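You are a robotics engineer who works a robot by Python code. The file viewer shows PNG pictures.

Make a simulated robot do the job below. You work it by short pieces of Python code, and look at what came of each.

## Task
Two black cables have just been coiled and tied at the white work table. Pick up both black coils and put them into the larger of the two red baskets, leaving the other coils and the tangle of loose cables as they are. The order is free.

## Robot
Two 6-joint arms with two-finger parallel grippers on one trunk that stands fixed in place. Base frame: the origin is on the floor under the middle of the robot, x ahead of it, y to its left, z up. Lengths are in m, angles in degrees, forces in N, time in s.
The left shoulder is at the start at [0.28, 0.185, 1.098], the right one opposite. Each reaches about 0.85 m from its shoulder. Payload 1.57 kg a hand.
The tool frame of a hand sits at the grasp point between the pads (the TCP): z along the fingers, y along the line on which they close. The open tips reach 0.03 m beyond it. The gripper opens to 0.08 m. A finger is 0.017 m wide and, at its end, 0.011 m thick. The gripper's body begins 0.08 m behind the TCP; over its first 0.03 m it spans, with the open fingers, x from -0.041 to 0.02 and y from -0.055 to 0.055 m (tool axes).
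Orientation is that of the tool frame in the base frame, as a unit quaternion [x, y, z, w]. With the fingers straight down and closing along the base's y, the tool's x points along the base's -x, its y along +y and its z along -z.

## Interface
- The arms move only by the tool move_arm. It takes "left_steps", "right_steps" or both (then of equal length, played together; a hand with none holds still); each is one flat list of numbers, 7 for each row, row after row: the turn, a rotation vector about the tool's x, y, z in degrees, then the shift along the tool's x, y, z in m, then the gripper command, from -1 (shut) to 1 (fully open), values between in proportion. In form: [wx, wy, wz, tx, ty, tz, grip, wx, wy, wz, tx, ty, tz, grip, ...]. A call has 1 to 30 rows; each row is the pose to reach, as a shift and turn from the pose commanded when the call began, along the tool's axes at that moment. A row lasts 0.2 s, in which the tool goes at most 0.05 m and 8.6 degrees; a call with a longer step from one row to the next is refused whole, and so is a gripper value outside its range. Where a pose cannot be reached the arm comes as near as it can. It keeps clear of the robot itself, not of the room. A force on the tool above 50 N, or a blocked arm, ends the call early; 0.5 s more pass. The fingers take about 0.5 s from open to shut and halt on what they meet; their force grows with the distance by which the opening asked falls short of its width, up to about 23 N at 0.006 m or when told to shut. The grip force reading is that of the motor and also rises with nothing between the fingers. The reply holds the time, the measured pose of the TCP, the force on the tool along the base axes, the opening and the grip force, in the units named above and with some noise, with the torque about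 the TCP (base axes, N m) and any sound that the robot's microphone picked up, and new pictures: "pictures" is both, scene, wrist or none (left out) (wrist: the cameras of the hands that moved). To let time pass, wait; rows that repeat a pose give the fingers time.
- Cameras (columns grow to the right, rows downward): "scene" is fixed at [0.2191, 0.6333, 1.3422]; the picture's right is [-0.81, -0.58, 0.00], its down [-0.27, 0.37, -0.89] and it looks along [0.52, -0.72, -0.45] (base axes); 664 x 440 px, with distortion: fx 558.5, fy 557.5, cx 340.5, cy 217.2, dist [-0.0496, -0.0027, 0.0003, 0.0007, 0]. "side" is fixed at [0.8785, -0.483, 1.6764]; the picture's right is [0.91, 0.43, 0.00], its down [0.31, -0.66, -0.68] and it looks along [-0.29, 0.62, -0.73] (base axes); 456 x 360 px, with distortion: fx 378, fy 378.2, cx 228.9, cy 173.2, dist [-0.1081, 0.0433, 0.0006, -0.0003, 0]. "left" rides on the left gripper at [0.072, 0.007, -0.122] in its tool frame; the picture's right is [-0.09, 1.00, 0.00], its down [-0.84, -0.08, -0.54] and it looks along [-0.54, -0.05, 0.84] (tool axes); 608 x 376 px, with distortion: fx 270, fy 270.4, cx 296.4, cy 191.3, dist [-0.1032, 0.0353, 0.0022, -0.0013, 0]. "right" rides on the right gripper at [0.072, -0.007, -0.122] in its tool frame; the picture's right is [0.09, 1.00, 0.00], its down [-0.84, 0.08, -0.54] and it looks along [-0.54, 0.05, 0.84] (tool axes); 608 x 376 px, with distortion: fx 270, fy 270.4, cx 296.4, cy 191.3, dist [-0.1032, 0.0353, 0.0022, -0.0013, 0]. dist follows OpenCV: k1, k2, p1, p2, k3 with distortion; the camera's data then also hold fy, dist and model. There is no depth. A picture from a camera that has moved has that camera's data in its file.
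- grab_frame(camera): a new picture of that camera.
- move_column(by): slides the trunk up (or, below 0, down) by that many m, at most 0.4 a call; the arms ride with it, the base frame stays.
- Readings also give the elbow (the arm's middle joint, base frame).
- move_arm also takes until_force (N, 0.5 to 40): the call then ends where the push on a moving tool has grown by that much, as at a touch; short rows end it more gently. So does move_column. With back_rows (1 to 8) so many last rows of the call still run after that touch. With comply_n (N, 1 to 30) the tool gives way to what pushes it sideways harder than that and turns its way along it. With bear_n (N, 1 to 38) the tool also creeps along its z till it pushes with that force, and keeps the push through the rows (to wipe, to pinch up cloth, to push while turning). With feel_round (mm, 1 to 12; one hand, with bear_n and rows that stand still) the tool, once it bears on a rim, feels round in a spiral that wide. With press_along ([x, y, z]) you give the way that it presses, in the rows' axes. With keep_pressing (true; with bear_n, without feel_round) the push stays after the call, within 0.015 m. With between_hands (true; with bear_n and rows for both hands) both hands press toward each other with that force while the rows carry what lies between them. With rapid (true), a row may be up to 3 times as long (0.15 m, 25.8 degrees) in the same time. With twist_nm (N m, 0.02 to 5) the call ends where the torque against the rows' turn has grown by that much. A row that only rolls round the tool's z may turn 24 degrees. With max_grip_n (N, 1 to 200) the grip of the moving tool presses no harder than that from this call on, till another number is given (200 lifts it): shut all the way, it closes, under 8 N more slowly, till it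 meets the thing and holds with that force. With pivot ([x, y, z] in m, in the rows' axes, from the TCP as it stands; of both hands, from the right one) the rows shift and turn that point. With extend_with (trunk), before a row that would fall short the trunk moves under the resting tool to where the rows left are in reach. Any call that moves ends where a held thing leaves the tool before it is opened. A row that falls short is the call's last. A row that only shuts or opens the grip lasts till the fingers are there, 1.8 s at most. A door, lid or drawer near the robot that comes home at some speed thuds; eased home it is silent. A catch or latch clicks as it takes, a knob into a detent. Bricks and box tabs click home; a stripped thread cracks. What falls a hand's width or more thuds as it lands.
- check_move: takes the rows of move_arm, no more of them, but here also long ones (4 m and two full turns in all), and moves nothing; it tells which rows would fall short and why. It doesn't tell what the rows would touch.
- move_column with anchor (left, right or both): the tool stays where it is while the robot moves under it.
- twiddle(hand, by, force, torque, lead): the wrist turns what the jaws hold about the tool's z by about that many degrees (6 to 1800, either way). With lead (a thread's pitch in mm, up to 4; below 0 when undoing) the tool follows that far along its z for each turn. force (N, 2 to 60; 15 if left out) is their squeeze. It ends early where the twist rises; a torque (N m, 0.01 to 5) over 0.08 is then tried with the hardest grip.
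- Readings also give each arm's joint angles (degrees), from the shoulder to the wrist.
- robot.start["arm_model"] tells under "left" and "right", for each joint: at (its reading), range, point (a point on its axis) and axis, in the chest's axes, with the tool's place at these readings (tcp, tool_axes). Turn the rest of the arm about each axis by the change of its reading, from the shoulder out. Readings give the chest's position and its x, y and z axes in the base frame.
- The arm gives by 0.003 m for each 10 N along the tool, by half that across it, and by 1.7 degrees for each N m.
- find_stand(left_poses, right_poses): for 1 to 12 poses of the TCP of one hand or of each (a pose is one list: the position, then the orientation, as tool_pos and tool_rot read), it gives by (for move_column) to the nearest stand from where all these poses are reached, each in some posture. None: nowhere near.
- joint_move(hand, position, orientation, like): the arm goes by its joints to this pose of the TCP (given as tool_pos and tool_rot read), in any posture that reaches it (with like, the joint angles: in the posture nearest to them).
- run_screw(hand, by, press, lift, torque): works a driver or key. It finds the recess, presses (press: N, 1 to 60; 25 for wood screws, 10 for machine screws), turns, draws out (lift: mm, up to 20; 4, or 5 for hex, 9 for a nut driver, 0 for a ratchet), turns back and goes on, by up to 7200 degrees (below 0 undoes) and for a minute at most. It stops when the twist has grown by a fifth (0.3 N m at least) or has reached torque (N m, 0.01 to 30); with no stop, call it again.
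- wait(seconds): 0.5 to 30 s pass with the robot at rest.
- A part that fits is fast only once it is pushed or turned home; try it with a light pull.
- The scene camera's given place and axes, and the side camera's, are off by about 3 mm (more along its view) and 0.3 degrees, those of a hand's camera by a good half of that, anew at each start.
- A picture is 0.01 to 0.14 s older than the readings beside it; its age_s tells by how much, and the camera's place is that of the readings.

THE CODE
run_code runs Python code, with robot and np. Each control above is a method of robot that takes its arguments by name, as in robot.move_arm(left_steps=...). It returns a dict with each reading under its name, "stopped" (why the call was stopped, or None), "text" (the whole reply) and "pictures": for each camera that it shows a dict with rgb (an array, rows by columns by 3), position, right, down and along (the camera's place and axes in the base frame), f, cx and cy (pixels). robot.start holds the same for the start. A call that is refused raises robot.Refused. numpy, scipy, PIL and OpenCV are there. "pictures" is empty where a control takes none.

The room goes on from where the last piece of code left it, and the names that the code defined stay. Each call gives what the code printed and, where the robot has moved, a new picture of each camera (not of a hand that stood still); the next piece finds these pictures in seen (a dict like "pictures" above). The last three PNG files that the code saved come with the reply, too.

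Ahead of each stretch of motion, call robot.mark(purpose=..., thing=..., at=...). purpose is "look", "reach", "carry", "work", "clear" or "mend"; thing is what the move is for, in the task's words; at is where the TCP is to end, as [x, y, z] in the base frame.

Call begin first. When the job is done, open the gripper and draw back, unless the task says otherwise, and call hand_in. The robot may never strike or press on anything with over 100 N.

Request:
begin()

```text
The code runs in /workdir/runs/start0.
time: 0.0
left_tool_pos: [0.5485, 0.2838, 1.2396]
left_tool_rot: [0.0, 1.0, 0.0, 0.0]
left_wrist_force: [0.8, -0.8, 0.7]
left_wrist_torque: [0.0, -0.02, -0.02]
left_opening: 0.0801
left_finger_force: 0.2
left_joint angles: [20.3, -7.1, 0.0, 96.9, 0.0, 90.1, -20.3]
left_elbow: [0.2751, 0.1848, 1.4266]
right_tool_pos: [0.5675, -0.2192, 1.1599]
right_tool_rot: [0.0, 1.0, 0.001, 0.0]
right_wrist_force: [0.6, 0.0, 0.2]
right_wrist_torque: [-0.01, -0.01, 0.03]
right_opening: 0.08
right_finger_force: 0.0
right_joint angles: [6.7, -6.2, 0.0, 111.7, 0.0, 74.5, -6.6]
right_elbow: [0.2796, -0.1848, 1.4279]
trunk travel left (down, up): [-0.693, 0.297]
chest position: [0.28, 0.0, 1.0984]
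chest axes: [[1.0, -0.0002, -0.0001], [0.0002, 1.0, 0.0], [0.0001, 0.0, 1.0]]
at 0 s; pictures: scene, right, left, side
```

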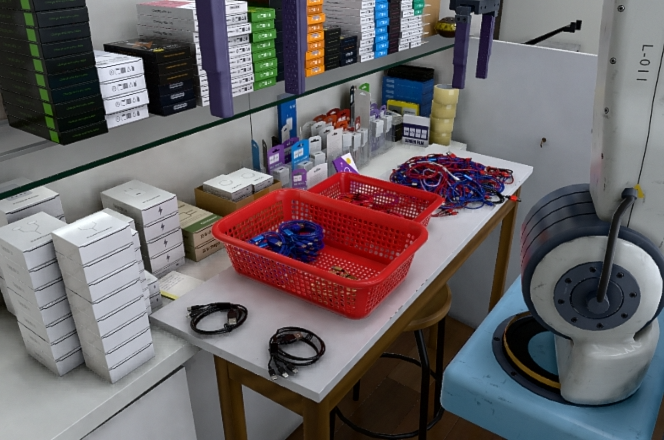

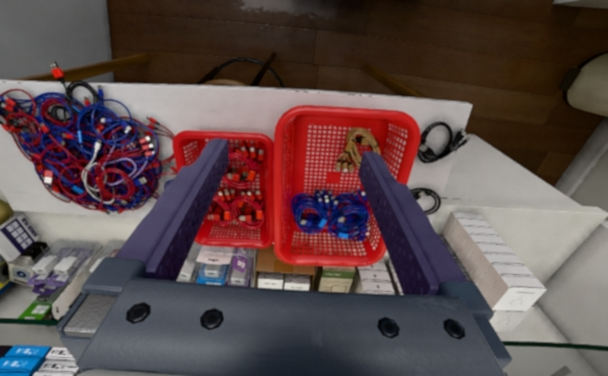

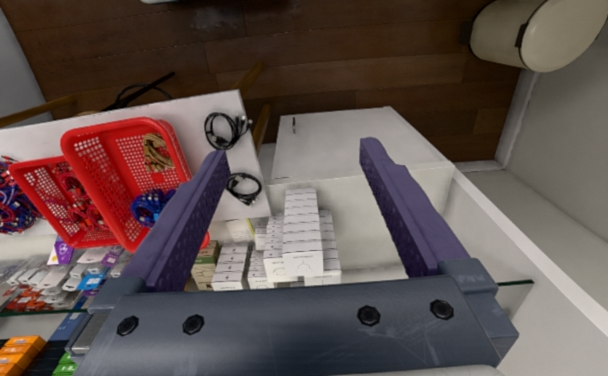

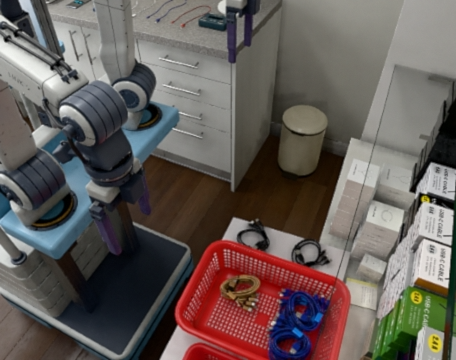

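```python
import cv2, numpy as np
from PIL import Image
S=robot.start
print(S.keys())
P=S['pictures']
for k,v in P.items():
    print(k,{a:(b if a!='rgb' else b.shape) for a,b in v.items()})
print(S['arm_model'])
def save(img,name,box=None,s=2):
    if box: img=img[box[1]:box[3],box[0]:box[2]]
    Image.fromarray(cv2.resize(img,None,fx=s,fy=s,interpolation=cv2.INTER_CUBIC)).save(name)
save(P['scene']['rgb'],'a.png',(140,160,460,420),4)
save(P['side']['rgb'],'b.png',(160,190,400,360),5)
save(P['left']['rgb'],'c.png',(40,70,340,290),4)
```

```text
dict_keys(['stopped', 'text', 'time', 'left_tool_pos', 'left_tool_rot', 'left_wrist_force', 'left_wrist_torque', 'left_opening', 'left_finger_force', 'left_joint angles', 'left_elbow', 'right_tool_pos', 'right_tool_rot', 'right_wrist_force', 'right_wrist_torque', 'right_opening', 'right_finger_force', 'right_joint angles', 'right_elbow', 'trunk travel left (down, up)', 'chest position', 'chest axes', 'pictures', 'arm_model'])
scene {'position': array([0.2191, 0.6333, 1.3422]), 'right': array([-0.8113, -0.5846,  0.    ]), 'down': array([-0.2657,  0.3687, -0.8908]), 'along': array([ 0.5207, -0.7227, -0.4545]), 'f': 558.5, 'cx': 340.5, 'cy': 217.2, 'fy': 557.5, 'dist': array([-0.0496, -0.0027,  0.0003,  0.0007,  0.    ]), 'model': 'radial', 'age_s': 0.063, 'rgb': (440, 664, 3)}
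right {'position': array([ 0.4954, -0.224 ,  1.2811]), 'right': array([-9.140e-02,  9.958e-01, -4.000e-04]), 'down': array([0.8364, 0.077 , 0.5427]), 'along': array([ 0.5404,  0.0492, -0.84  ]), 'f': 270.0, 'cx': 296.4, 'cy': 191.3, 'fy': 270.4, 'dist': array([-0.1032,  0.0353,  0.0022, -0.0013,  0.    ]), 'model': 'radial', 'age_s': 0.03, 'rgb': (376, 608, 3)}
left {'position': array([0.4776, 0.2905, 1.3623]), 'right': array([ 9.220e-02,  9.957e-01, -5.000e-04]), 'down': array([ 0.8362, -0.0772,  0.5429]), 'along': array([ 0.5406, -0.0504, -0.8398]), 'f': 270.0, 'cx': 296.4, 'cy': 191.3, 'fy': 270.4, 'dist': array([-0.1032,  0.0353,  0.0022, -0.0013,  0.    ]), 'model': 'radial', 'age_s': 0.047, 'rgb': (376, 608, 3)}
side {'position': array([ 0.8785, -0.483 ,  1.6764]), 'right': array([0.905 , 0.4254, 0.    ]), 'down': array([ 0.31  , -0.6595, -0.6848]), 'along': array([-0.2913,  0.6197, -0.7287]), 'f': 378.0, 'cx': 228.9, 'cy': 173.2, 'fy': 378.2, 'dist': array([-0.1081,  0.0433,  0.0006, -0.0003,  0.    ]), 'model': 'radial', 'age_s': 0.061, 'rgb': (360, 456, 3)}
{'left': {'at': [20.28, -7.06, 0.0, 96.94, -0.01, 90.13, -20.29], 'range': [[-112.0, 112.0], [-18.0, 155.0], [0.0, 0.0], [2.0, 147.0], [-164.0, 164.0], [-115.0, 115.0], [-172.0, 172.0]], 'point': [[-0.0001, 0.185, -0.0999], [-0.0001, 0.185, 0.0001], [-0.0114, 0.1808, 0.0979], [-0.0049, 0.1832, 0.3306], [0.0825, 0.2155, 0.3663], [0.2683, 0.2842, 0.3667], [0.2683, 0.2842, 0.2967]], 'axis': [[-0.0001, 0.0, 1.0], [-0.3466, 0.938, 0.0], [0.0, 0.0, 0.0], [-0.3466, 0.938, 0.0], [-0.938, -0.3466, -0.0021], [-0.3466, 0.938, 0.0001], [0.0001, -0.0001, 1.0]], 'slides': [False, False, False, False, False, False, False], 'tcp': [0.2683, 0.2842, 0.1417], 'tool_axes': [[-1.0, 0.0002, 0.0001], [0.0002, 1.0, 0.0001], [-0.0001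, 0.0001, -1.0]]}, 'right': {'at': [6.65, -6.18, 0.0, 111.7, 0.0, 74.48, -6.64], 'range': [[-112.0, 112.0], [-18.0, 155.0], [0.0, 0.0], [2.0, 147.0], [-164.0, 164.0], [-115.0, 115.0], [-172.0, 172.0]], 'point': [[-0.0001, -0.185, -0.0999], [-0.0001, -0.185, 0.0001], [-0.0106, -0.1838, 0.0981], [-0.0002, -0.185, 0.3306], [0.0985, -0.1965, 0.3399], [0.2881, -0.2186, 0.2869], [0.2881, -0.2186, 0.2169]], 'axis': [[0.0001, 0.0, -1.0], [0.1158, 0.9933, 0.0], [0.0, 0.0, 0.0], [0.1158, 0.9933, 0.0], [0.9571, -0.1116, -0.2674], [0.1158, 0.9933, -0.0001], [0.0001, -0.0001, -1.0]], 'slides': [False, False, False, False, False, False, False], 'tcp': [0.2881, -0.2186, 0.0619], 'tool_axes': [[-1.0, 0.0002, -0.0001], [0.0002, 1.0, -0.0001], [0.0001, -0.0001, -1.0]]}}
at 0 s; pictures: a.png, b.png, c.png
```

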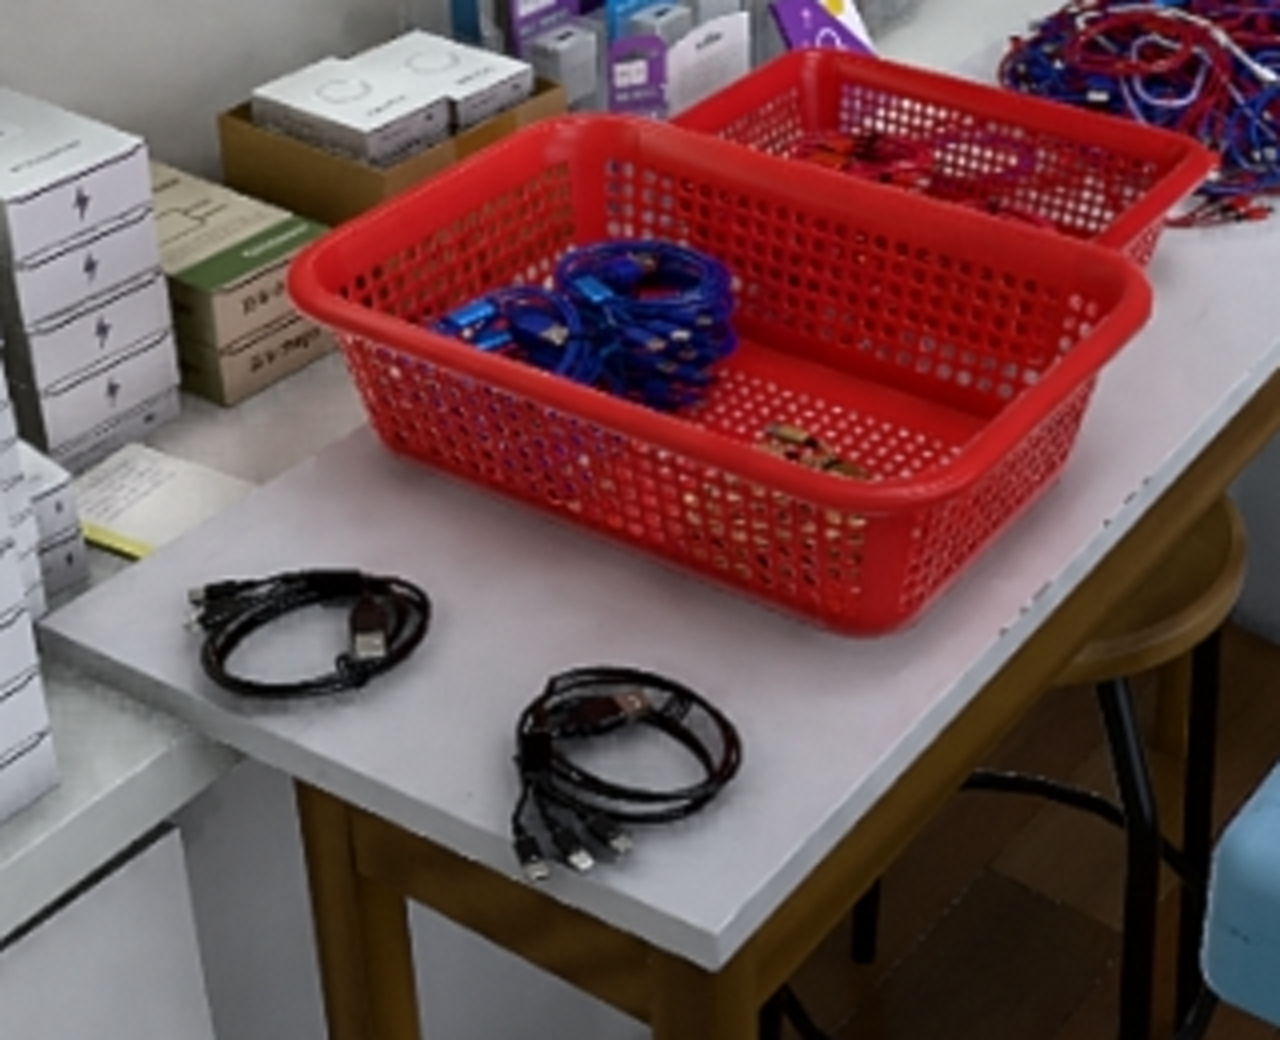

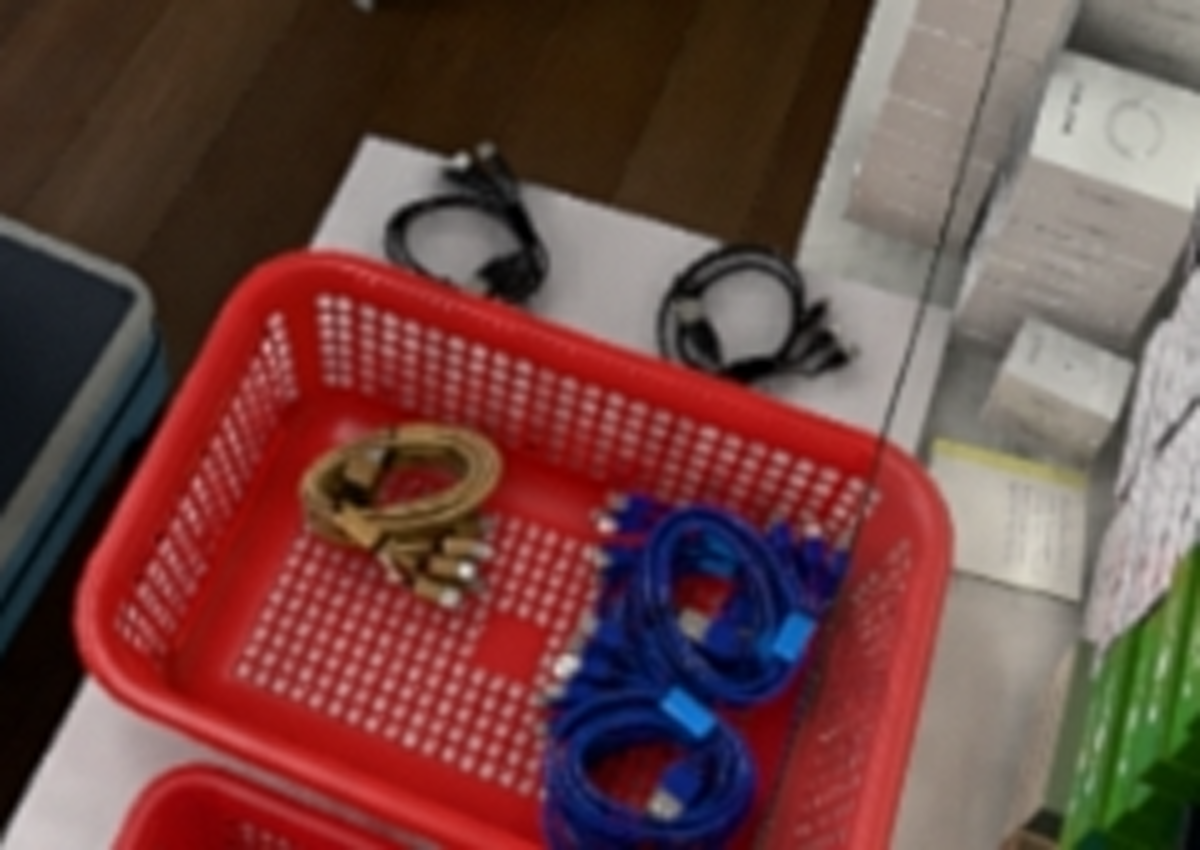

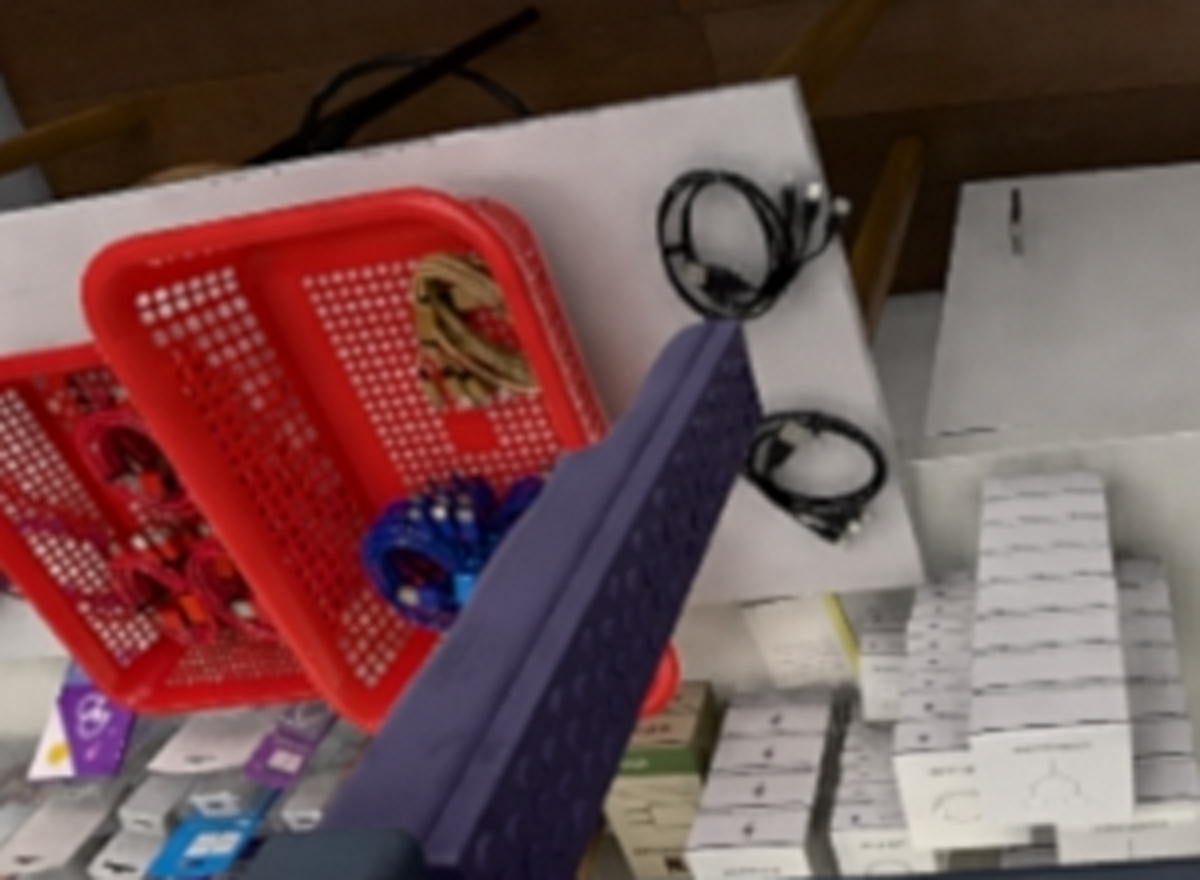

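```python
def KD(c): return np.array([[c['f'],0,c['cx']],[0,c['fy'],c['cy']],[0,0,1]]),np.array(c['dist'],float)
def RC(c): return np.array([c['right'],c['down'],c['along']])
def ray(c,uv):
    K,D=KD(c); n=cv2.undistortPointsIter(np.array([[uv]],float),K,D,None,None,(3,50,1e-9))[0,0]
    d=RC(c).T@np.array([n[0],n[1],1]); return np.array(c['position']),d/np.linalg.norm(d)
def proj(c,X):
    K,D=KD(c); X=np.atleast_2d(X).astype(float); Y=(X-c['position'])@RC(c).T
    return cv2.projectPoints(Y,np.zeros(3),np.zeros(3),K,D)[0][:,0]
def tri(obs):
    A=np.zeros((3,3));b=np.zeros(3);rs=[ray(c,uv) for c,uv in obs]
    for o,d in rs:
        M=np.eye(3)-np.outer(d,d);A+=M;b+=M@o
    X=np.linalg.solve(A,b)
    return X.round(4),[round(float(np.linalg.norm(np.cross(X-o,d))),4) for o,d in rs]
def onz(c,uv,z):
    o,d=ray(c,uv); return (o+d*(z-o[2])/d[2]).round(4)
sc,sd,L,R=P['scene'],P['side'],P['left'],P['right']
fa=lambda x,y:(140+(x+.5)/4-.5,160+(y+.5)/4-.5)
fb=lambda x,y:(160+(x+.5)/5-.5,190+(y+.5)/5-.5)
fc=lambda x,y:(40+(x+.5)/4-.5,70+(y+.5)/4-.5)
print('near corner',tri([(sc,fa(720,935)),(sd,fb(366,135)),(L,fc(795,77))]))
print('far corner',tri([(sc,fa(38,625)),(sd,fb(950,310)),(L,fc(922,582))]))
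print('usb1',tri([(sc,fa(630,706)),(L,fc(692,272))]))
print('usb2',tri([(sc,fa(370,645)),(sd,fb(686,310)),(L,fc(795,435))]))
def ortho(c,z,xr,yr,res=0.0005):
    xs=np.arange(xr[1],xr[0],-res);ys=np.arange(yr[1],yr[0],-res)
    X,Y=np.meshgrid(xs,ys,indexing='ij')
    uv=proj(c,np.stack([X.ravel(),Y.ravel(),np.full(X.size,z)],1)).reshape(*X.shape,2).astype(np.float32)
    im=cv2.remap(c['rgb'],uv[...,0],uv[...,1],cv2.INTER_CUBIC)
    return im
def grid(im,xr,yr,res,step=0.05):
    im=im.copy()
    for x in np.arange(np.ceil(xr[0]/step)*step,xr[1],step):
        r=int((xr[1]-x)/res); cv2.line(im,(0,r),(im.shape[1],r),(0,255,0),1); cv2.putText(im,'%.2f'%x,(2,r-2),0,0.45,(255,255,0),1)
    for y in np.arange(np.ceil(yr[0]/step)*step,yr[1],step):
        r=int((yr[1]-y)/res); cv2.line(im,(r,0),(r,im.shape[0]),(0,255,0),1); cv2.putText(im,'%.2f'%y,(r+2,12),0,0.45,(255,255,0),1)
    return im
save(R['rgb'],'a.png',None,2.5)
save(sc['rgb'],'b.png',None,2.3)
save(sd['rgb'],'c.png',None,3)
```

```text
near corner (array([0.5957, 0.1528, 0.7412]), [0.0061, 0.0026, 0.0039])
far corner (array([0.9534, 0.1789, 0.7417]), [0.0096, 0.0029, 0.0093])
usb1 (array([0.7106, 0.0644, 0.7335]), [0.0072, 0.0072])
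usb2 (array([0.8159, 0.1115, 0.7508]), [0.0074, 0.0041, 0.0055])
at 0 s; pictures: a.png, b.png, c.png
```

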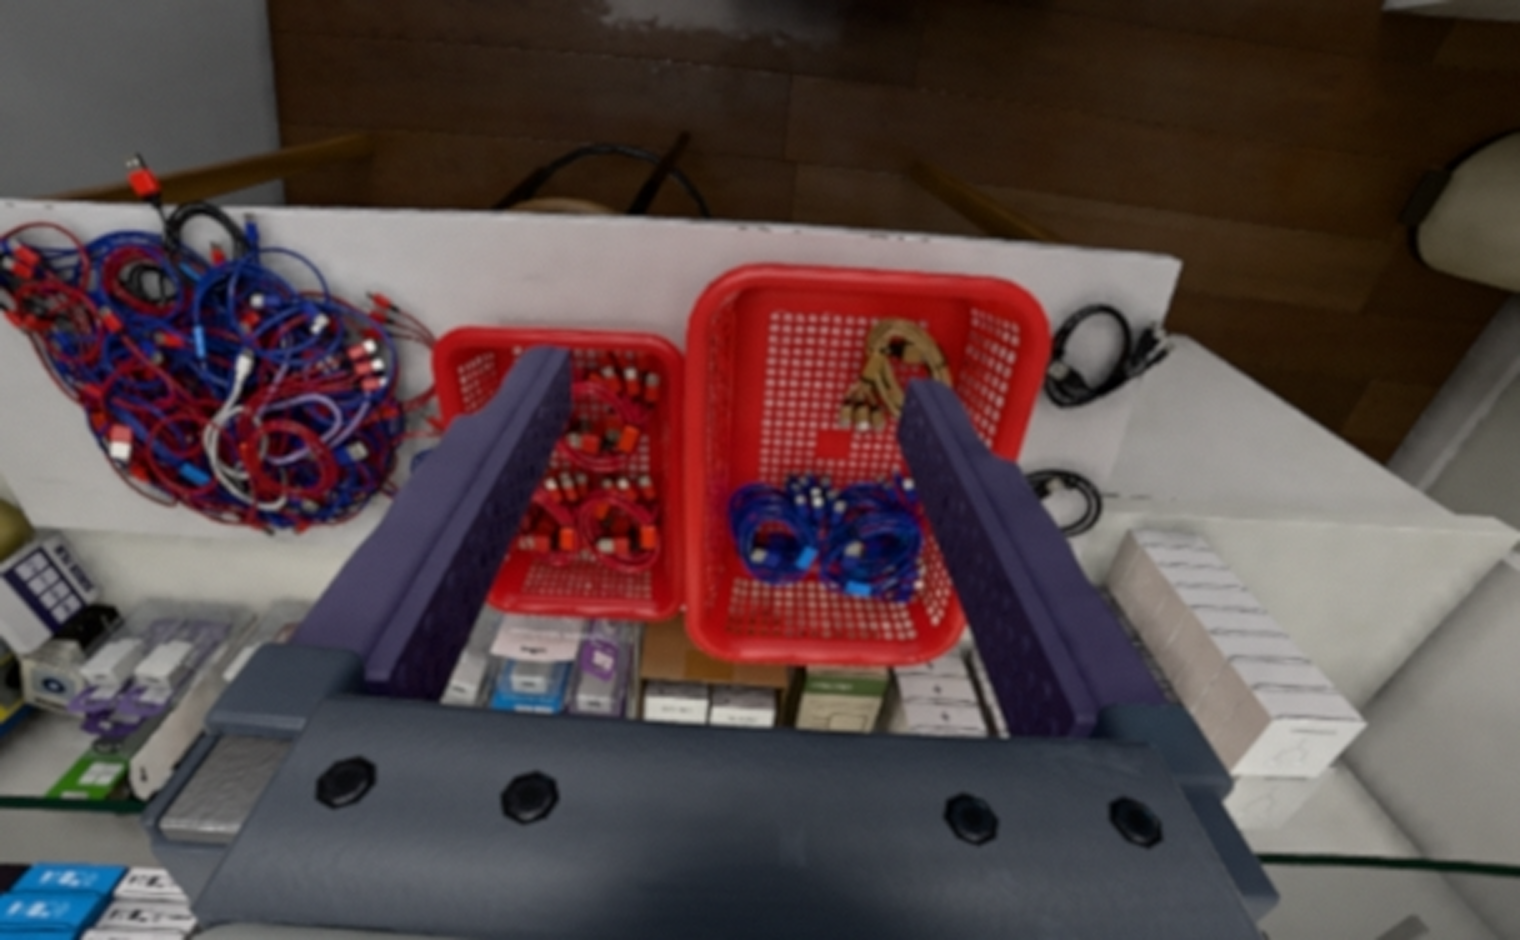

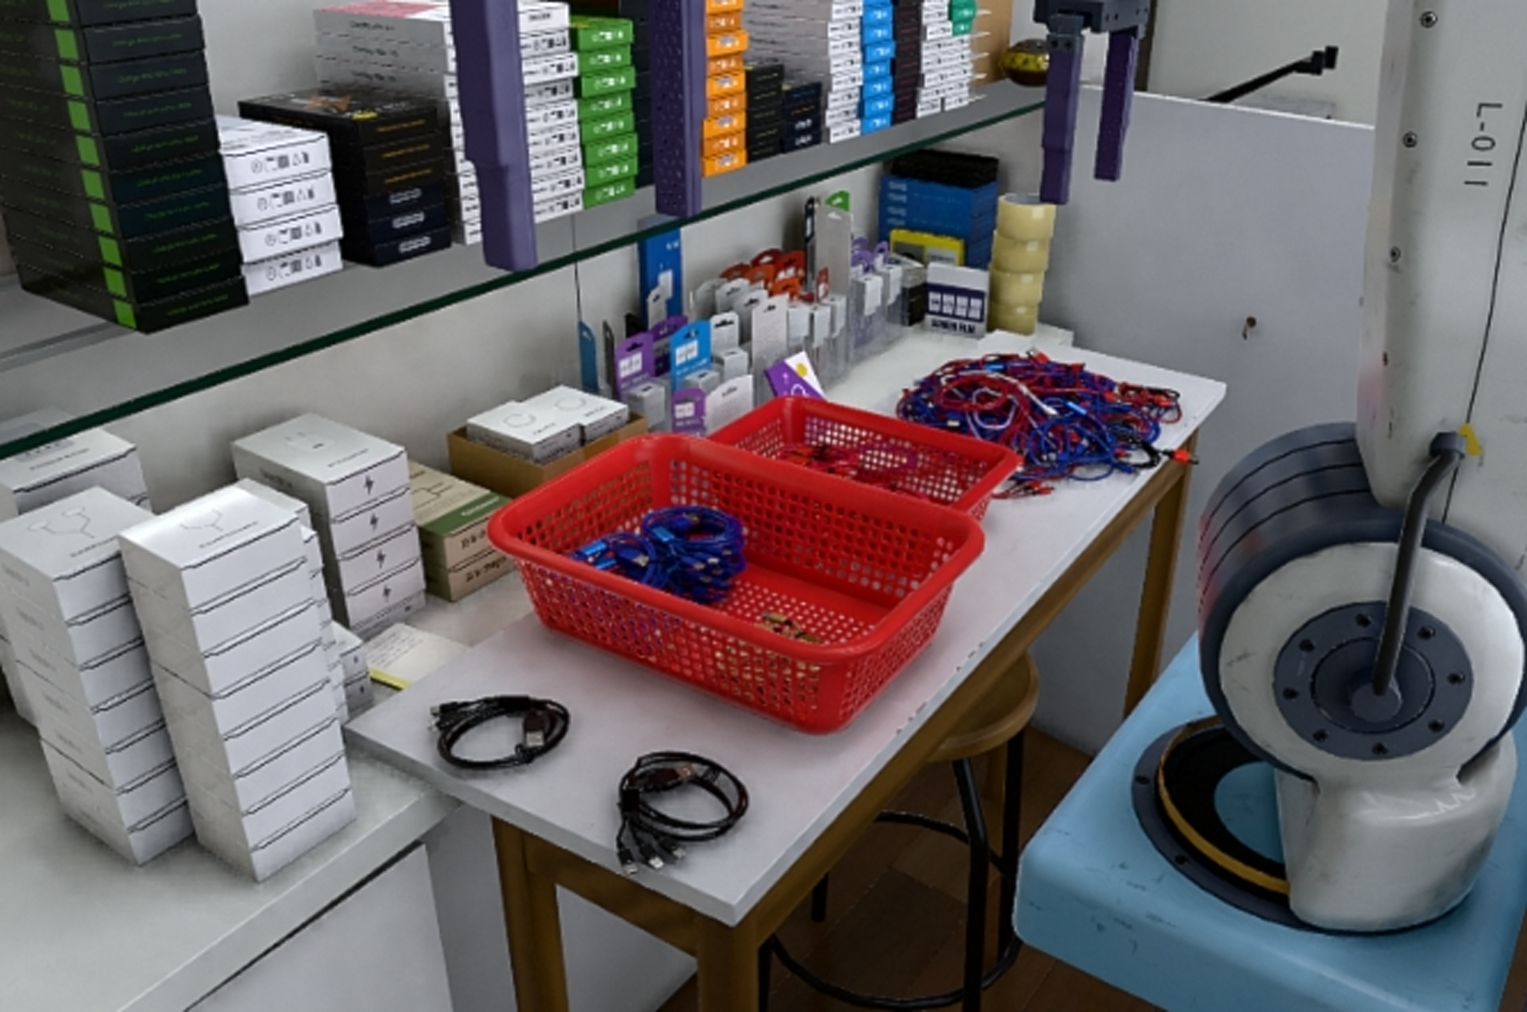

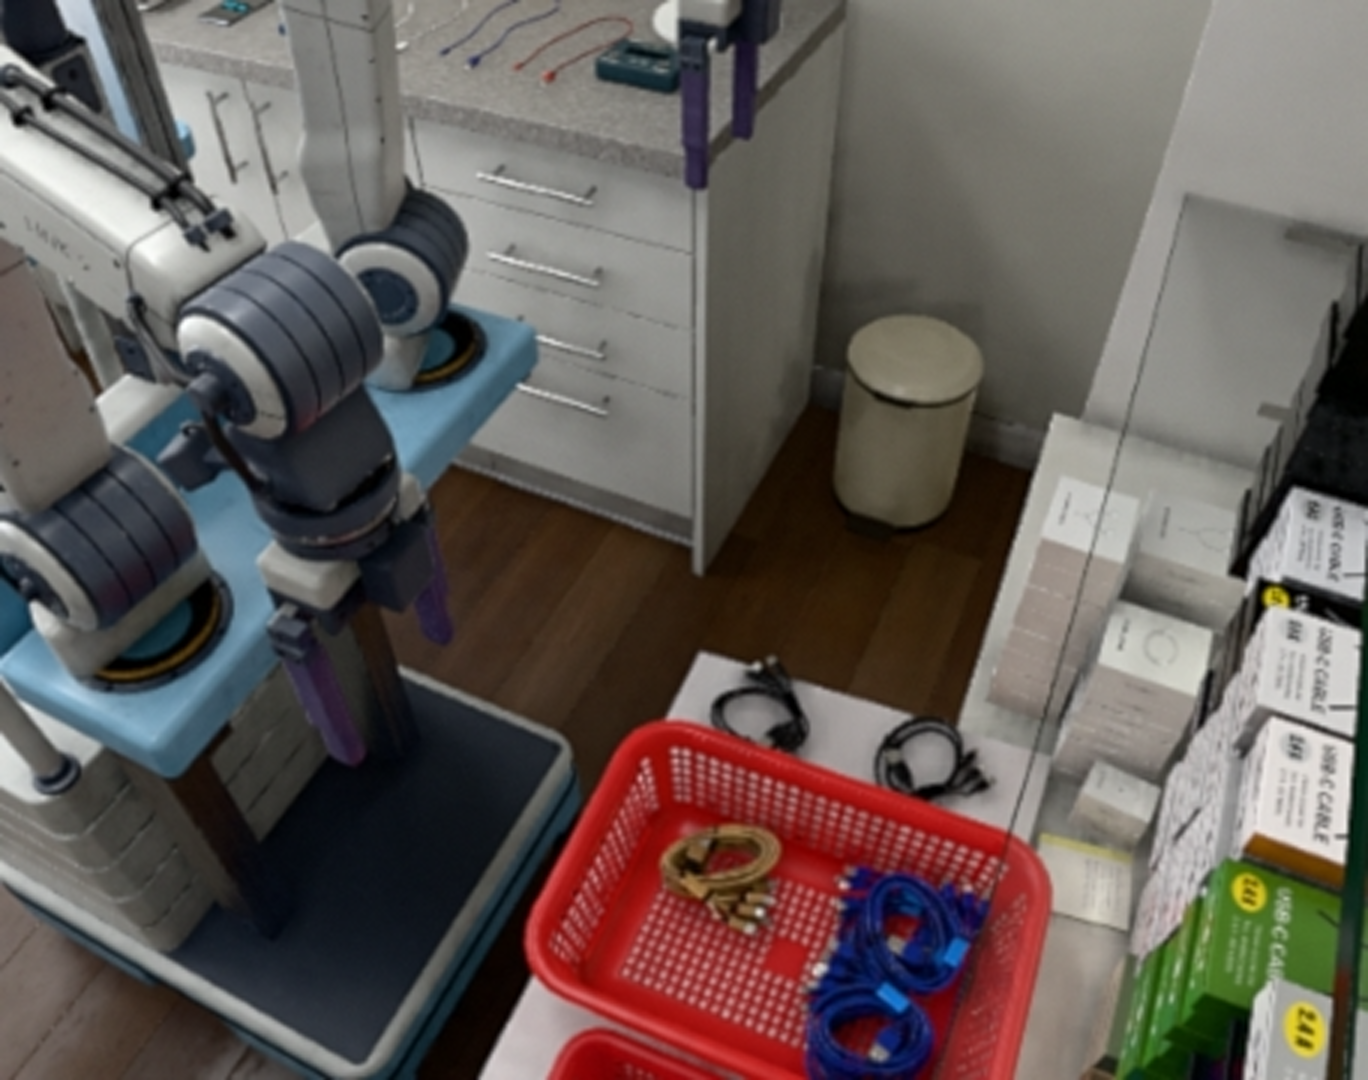

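```python
from scipy.optimize import least_squares
from scipy.spatial.transform import Rotation as Rot
fR=lambda x,y:((x+.5)/2.5-.5,(y+.5)/2.5-.5)
fS=lambda x,y:((x+.5)/2.3-.5,(y+.5)/2.3-.5)
fD=lambda x,y:((x+.5)/3-.5,(y+.5)/3-.5)
def plane(c,a,b):
    o,d1=ray(c,a);_,d2=ray(c,b);n=np.cross(d1,d2);n/=np.linalg.norm(n);return n,n@o
pl=[plane(sc,fS(0,450),fS(1040,106)),plane(sd,fD(1185,197),fD(1005,850)),plane(R,fR(10,802),fR(1510,866))]
for y in (-0.2,0,0.1,0.3):
    A=np.array([[n[0],n[2]] for n,d in pl]);b=np.array([d-n[1]*y for n,d in pl])
    print('shelf',y,np.linalg.lstsq(A,b,rcond=None)[:2])
print('near corner',tri([(sc,fa(720,935)),(sd,fb(366,135)),(L,fc(795,77)),(R,fR(1180,259))]), tri([(L,fc(795,77)),(R,fR(1180,259))]))
print('square',tri([(sd,fb(510,648)),(L,fc(472,432)),(R,fR(832,443))]),tri([(L,fc(472,432)),(R,fR(832,443))]))
print('stack top near-right',tri([(sc,fS(302,512)),(L,fc(972,735)),(R,fR(1272,717))]))
print('stack top near-left',tri([(sc,fS(178,570)),(L,fc(1123,725)),(R,fR(1365,722))]))
for h in ('left','right'):
    p=np.array(S[h+'_tool_pos'])
    for s in(1,-1):
        X=p+[0,s*0.0455,-0.03]
        print(h,s,(proj(sc,X)+.5)*2.3,(proj(sd,X)+.5)*3)
xr=(0.55,1.0);yr=(-0.3,0.25)
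ims=[grid(ortho(c,0.745,xr,yr,0.0008),xr,yr,0.0008) for c in (sc,sd,L,R)]
Image.fromarray(np.vstack([np.hstack(ims[:2]),np.hstack(ims[2:])])).save('a.png')
```

```text
shelf -0.2 (array([0.91748502, 1.05803453]), array([3.60853287e-06]))
shelf 0 (array([0.91549173, 1.05842422]), array([7.89959189e-06]))
shelf 0.1 (array([0.91449508, 1.05861906]), array([1.06675722e-05]))
shelf 0.3 (array([0.91250179, 1.05900875]), array([1.74484347e-05]))
near corner (array([0.596 , 0.1516, 0.7391]), [0.0065, 0.0035, 0.0032, 0.0029]) (array([0.595 , 0.1486, 0.7383]), [0.0005, 0.0005])
square (array([ 0.794 , -0.1132,  0.7476]), [0.0014, 0.0009, 0.0018]) (array([ 0.7942, -0.1141,  0.7465]), [0.0012, 0.0012])
stack top near-right (array([0.882 , 0.2281, 0.9668]), [0.0046, 0.0037, 0.0027])
stack top near-left (array([0.8842, 0.3106, 0.9649]), [0.007, 0.0083, 0.0034])
left 1 [[530.66518463 270.22900366]] [[744.05382013 141.60404979]]
left -1 [[694.40338657 216.39330594]] [[698.58922169 192.40497452]]
right 1 [[1065.10106005  202.94318565]] [[439.94182204 643.52003375]]
right -1 [[1118.08705888  178.36810247]] [[350.14331902 761.24534615]]
at 0 s; pictures: a.png
```

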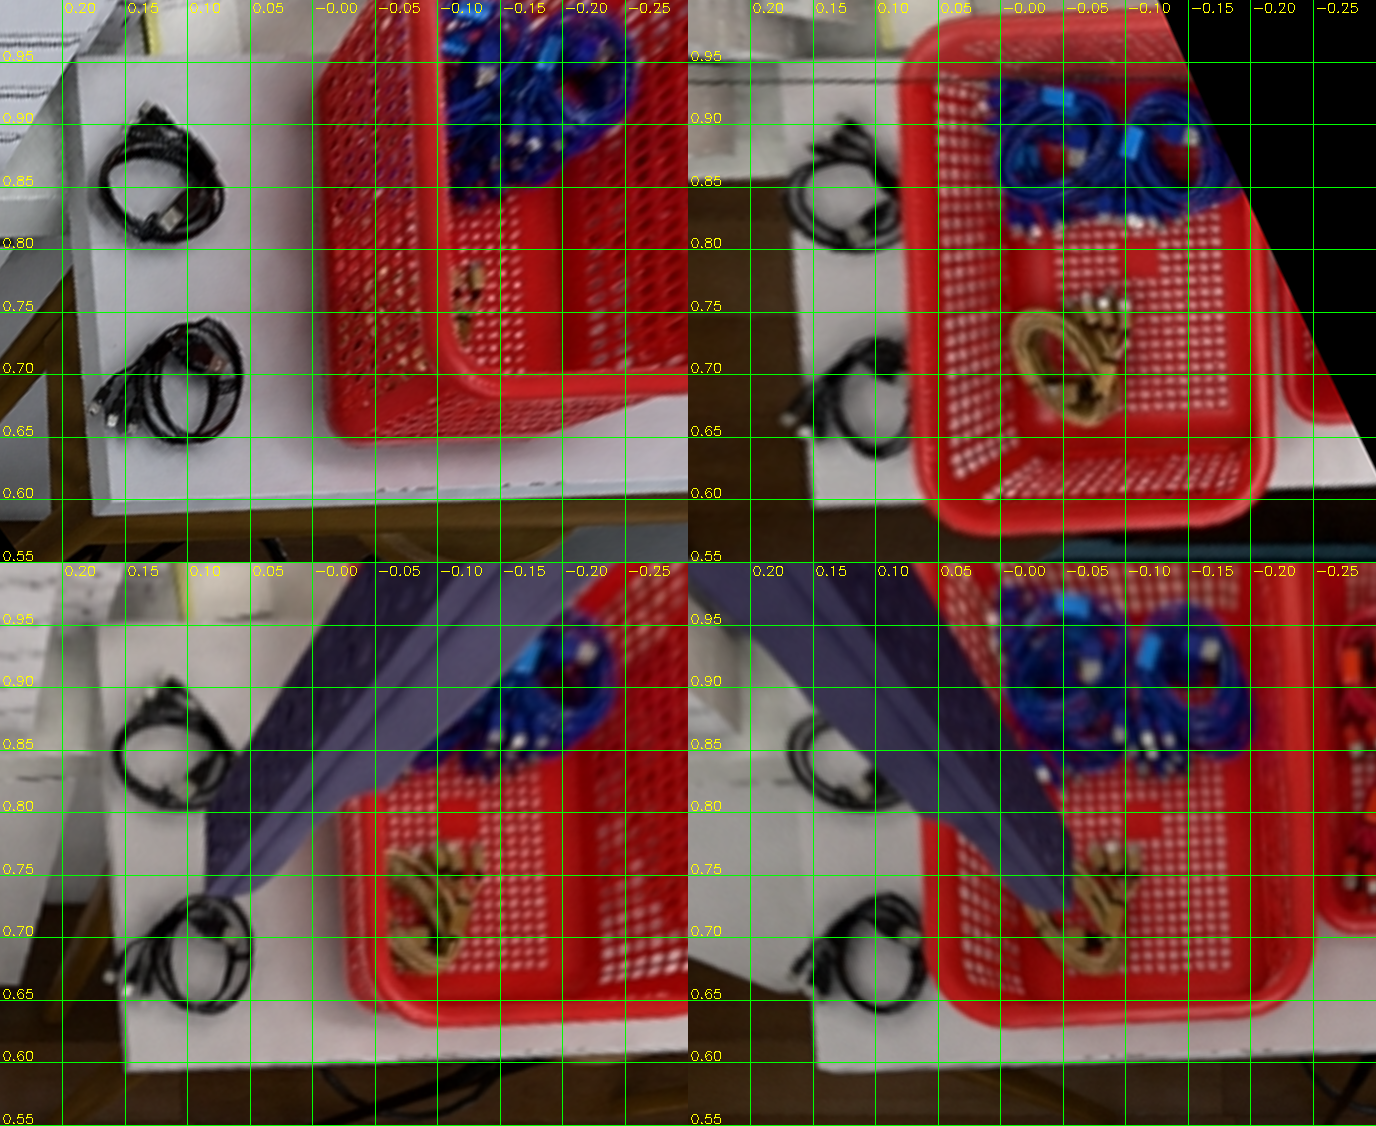

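```python
def avg(cam,n=6):
    fs=[]
    for i in range(n):
        r=robot.grab_frame(camera=cam); c=r['pictures'][cam]; fs.append(c['rgb'].astype(float))
    c=dict(c); c['rgb']=np.mean(fs,0).round().astype(np.uint8); return c
def gam(im,g=0.55): return (255*(im/255.)**g).astype(np.uint8)
sc=avg('scene');sd=avg('side');R=avg('right');L=avg('left')
save(gam(sc['rgb']),'a.png',(175,290,340,390),9)
xr=(0.58,1.0);yr=(-0.3,0.08)
ims=[grid(ortho(c,0.835,xr,yr,0.0008),xr,yr,0.0008) for c in (sc,sd,L,R)]
Image.fromarray(np.vstack([np.hstack(ims[:2]),np.hstack(ims[2:])])).save('b.png')
def q(yaw): return (Rot.from_euler('z',yaw,degrees=True)*Rot.from_quat([0,1,0,0]))
for p,yaw in (([0.687,0.058,0.77],0),([0.808,0.12,0.77],90),([0.84,0.16,0.77],0),([0.74,-0.19,0.78],0),([0.74,-0.12,0.78],0),([0.70,-0.16,0.78],-90),([0.78,-0.12,0.78],0)):
    print(p,yaw,robot.find_stand(left_poses=[p+list(q(yaw).as_quat())])['text'])
```

```text
[0.687, 0.058, 0.77] 0 by: 0.0
[0.808, 0.12, 0.77] 90 by: -0.1
[0.84, 0.16, 0.77] 0 by: -0.1
[0.74, -0.19, 0.78] 0 by: None
[0.74, -0.12, 0.78] 0 by: -0.1
[0.7, -0.16, 0.78] -90 by: -0.1
[0.78, -0.12, 0.78] 0 by: -0.1
at 0 s; pictures: scene, side, a.png, b.png
```

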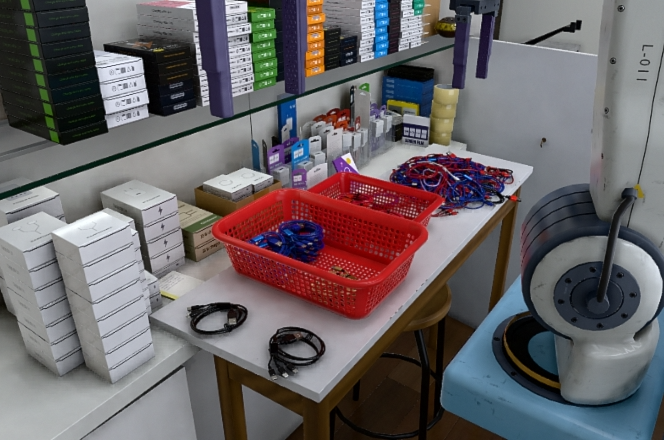

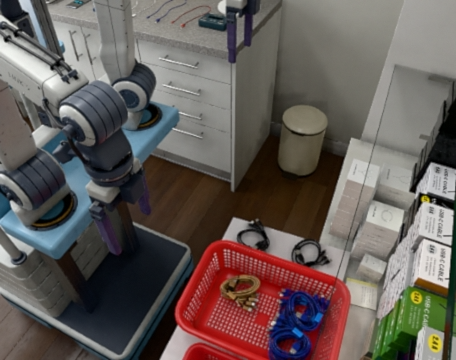

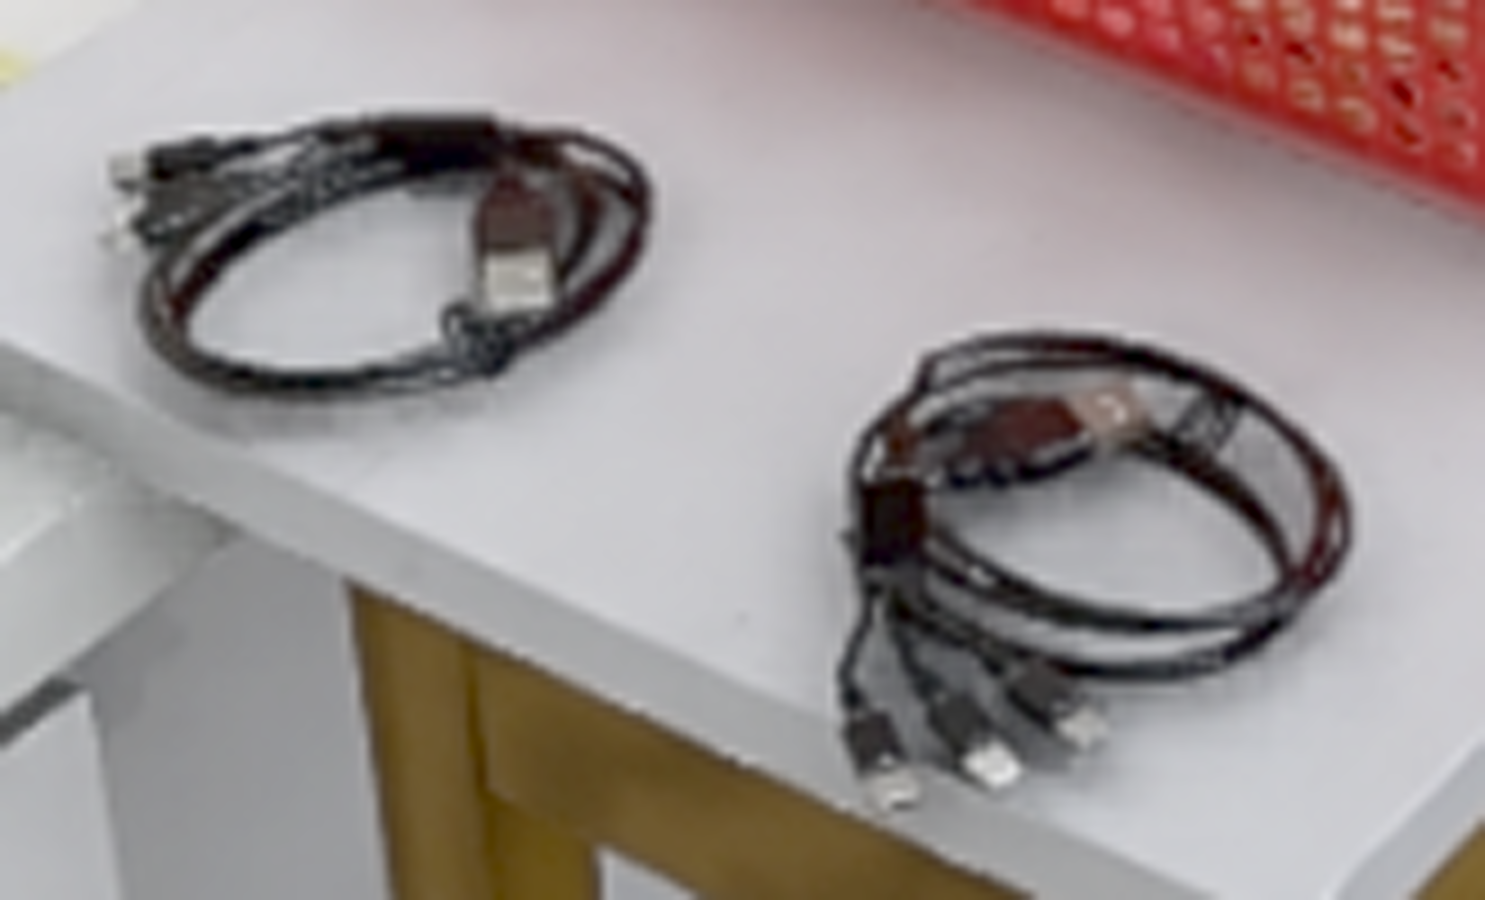

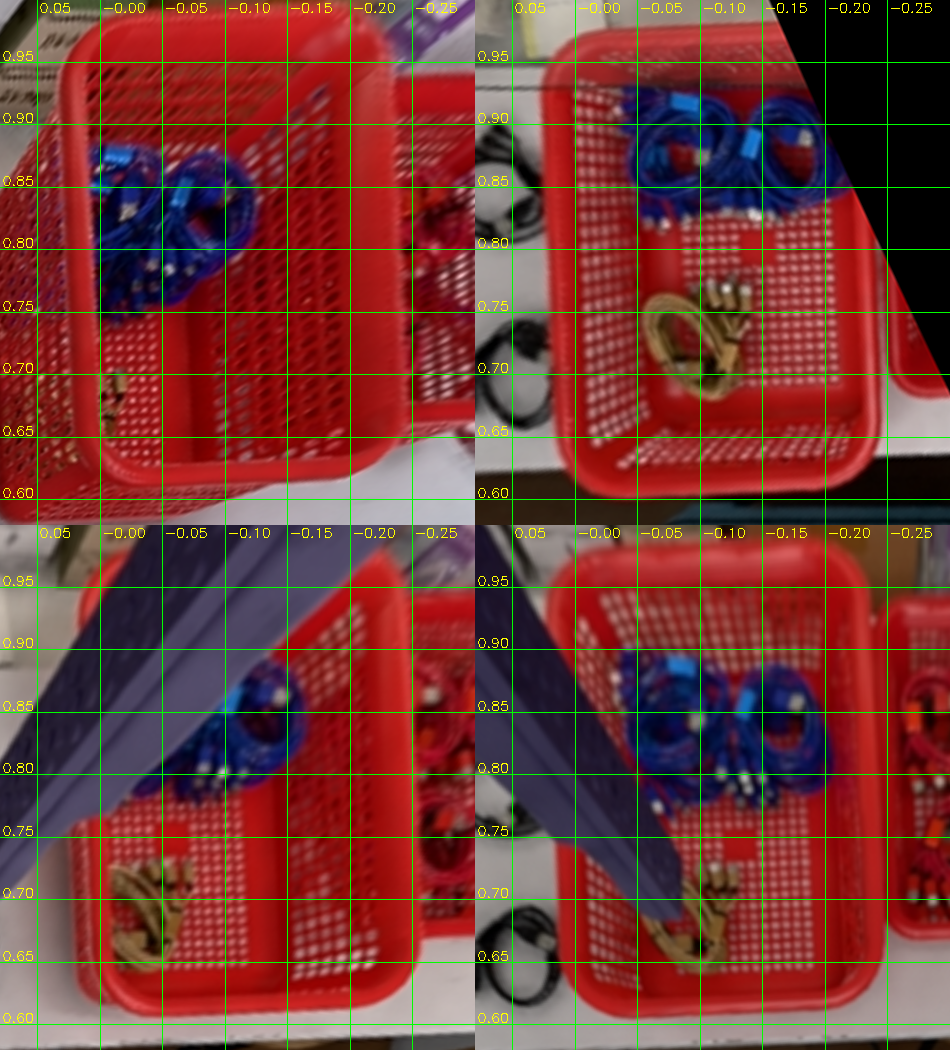

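```python
from scipy.interpolate import CubicSpline, PchipInterpolator
from scipy.spatial.transform import Slerp
last=S
def G(w): return w/0.04-1
def show(r):
    print({k:r[k] for k in ('stopped','time','left_tool_pos','left_tool_rot','left_wrist_force','left_wrist_torque','left_opening','left_finger_force','left_joint angles','chest position')})
def rows_for(poses):
    p0=np.array(last['left_tool_pos']);R0=Rot.from_quat(last['left_tool_rot']);out=[]
    for p,Rr,g in poses:
        out+=list((R0.inv()*Rr).as_rotvec(degrees=True))+list(R0.inv().apply(np.array(p)-p0))+[float(np.clip(g,-1,1))]
    return [float(v) for v in out]
def bez(ctrl,R1,g0,g1,step=0.04,turn=(0,1),nmin=3):
    from math import comb
    p0=np.array(last['left_tool_pos']);R0=Rot.from_quat(last['left_tool_rot'])
    C=np.array([p0]+[np.array(c,float) for c in ctrl]);n=len(C)-1;t=np.linspace(0,1,400)
    B=sum(comb(n,i)*((1-t)**(n-i)*t**i)[:,None]*C[i] for i in range(n+1))
    s=np.r_[0,np.cumsum(np.linalg.norm(np.diff(B,axis=0),axis=1))]
    sl=Slerp([0,1],Rot.concatenate([R0,R1]))
    for N in range(nmin,31):
        u=np.arange(N+1)/N;u=0.45*u+0.55*(3*u**2-2*u**3)
        ps=np.stack([np.interp(u*s[-1],s,B[:,k]) for k in range(3)],1)
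        Rs=sl(np.clip((u-turn[0])/(turn[1]-turn[0]),0,1))
        if np.linalg.norm(np.diff(ps,axis=0),axis=1).max()<=step and np.degrees((Rs[:-1].inv()*Rs[1:]).magnitude()).max()<=8.2: break
    return [(ps[i],Rs[i],g0+(g1-g0)*min(1,u[i]*1.3)) for i in range(1,N+1)]
def go(poses,**kw):
    global last
    last=robot.move_arm(left_steps=rows_for(poses),**kw);show(last);return last
robot.mark(purpose='reach',thing='nearer black coil',at=[0.672,0.058,0.772])
last=robot.move_column(by=-0.1);show(last)
pp=bez([[0.65,0.08,1.06],[0.672,0.058,0.86]],q(-10),1,G(0.036),step=0.047)
ck=robot.check_move(left_steps=rows_for(pp));print(ck['text'])
go(pp)
```

```text
{'stopped': None, 'time': 1.8, 'left_tool_pos': [0.55, 0.2847, 1.1406], 'left_tool_rot': [0.0, 1.0, 0.0, 0.0], 'left_wrist_force': [0.2, 0.5, 0.4], 'left_wrist_torque': [-0.01, -0.01, 0.01], 'left_opening': 0.0801, 'left_finger_force': 0.1, 'left_joint angles': [20.3, -7.0, 0.0, 96.7, 0.0, 90.3, -20.3], 'chest position': [0.2798, 0.0002, 0.9981]}
every row is in reach
{'stopped': None, 'time': 4.6, 'left_tool_pos': [0.6694, 0.0577, 0.8601], 'left_tool_rot': [0.088, 0.996, 0.001, -0.003], 'left_wrist_force': [-0.5, 0.1, -0.5], 'left_wrist_torque': [0.02, -0.03, 0.01], 'left_opening': 0.0359, 'left_finger_force': 0.0, 'left_joint angles': [-18.0, 27.9, 0.0, 108.6, -0.1, 43.8, 8.1], 'chest position': [0.2798, 0.0002, 0.998]}
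at 5 s; pictures: scene, right, left, side
```

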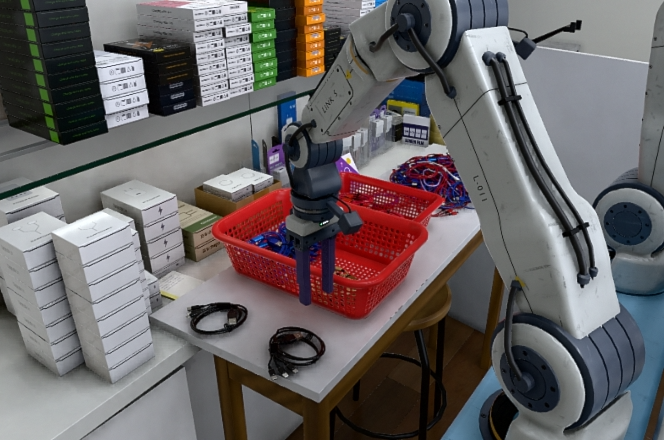

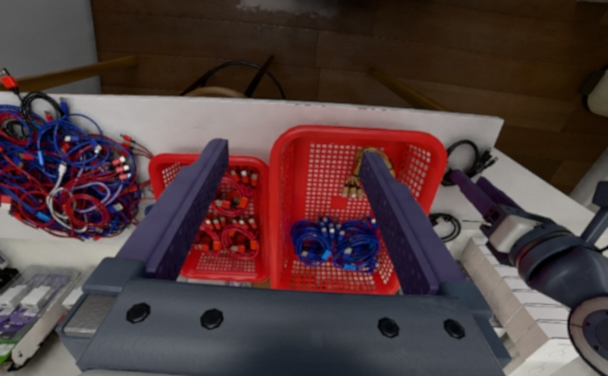

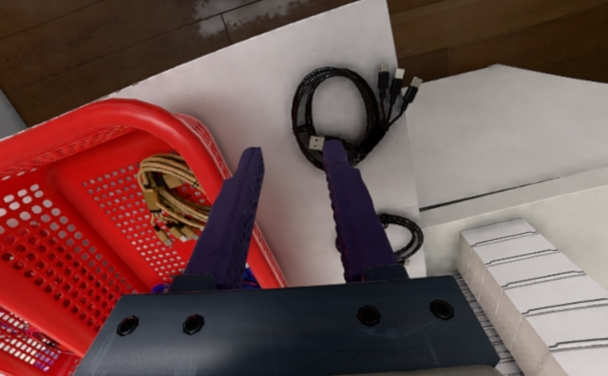

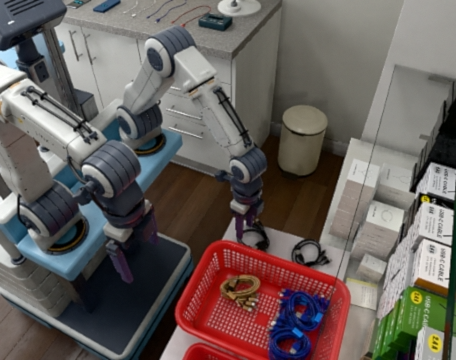

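```python
L1=avg('left');R1=avg('right')
r=robot.grab_frame(camera='left');print(r['text'])
save(gam(L1['rgb']),'a.png',(270,40,440,190),7)
xr=(0.61,0.77);yr=(0.0,0.19)
ims=[grid(gam(ortho(c,0.75,xr,yr,0.0003)),xr,yr,0.0003,0.02) for c in (L1,L,sc,R)]
Image.fromarray(np.vstack([np.hstack(ims[:2]),np.hstack(ims[2:])])).save('b.png')
save(gam(L['rgb']),'c.png',(195,100,275,215),10)
```

```text
taken
at 5 s; pictures: a.png, b.png, c.png
```

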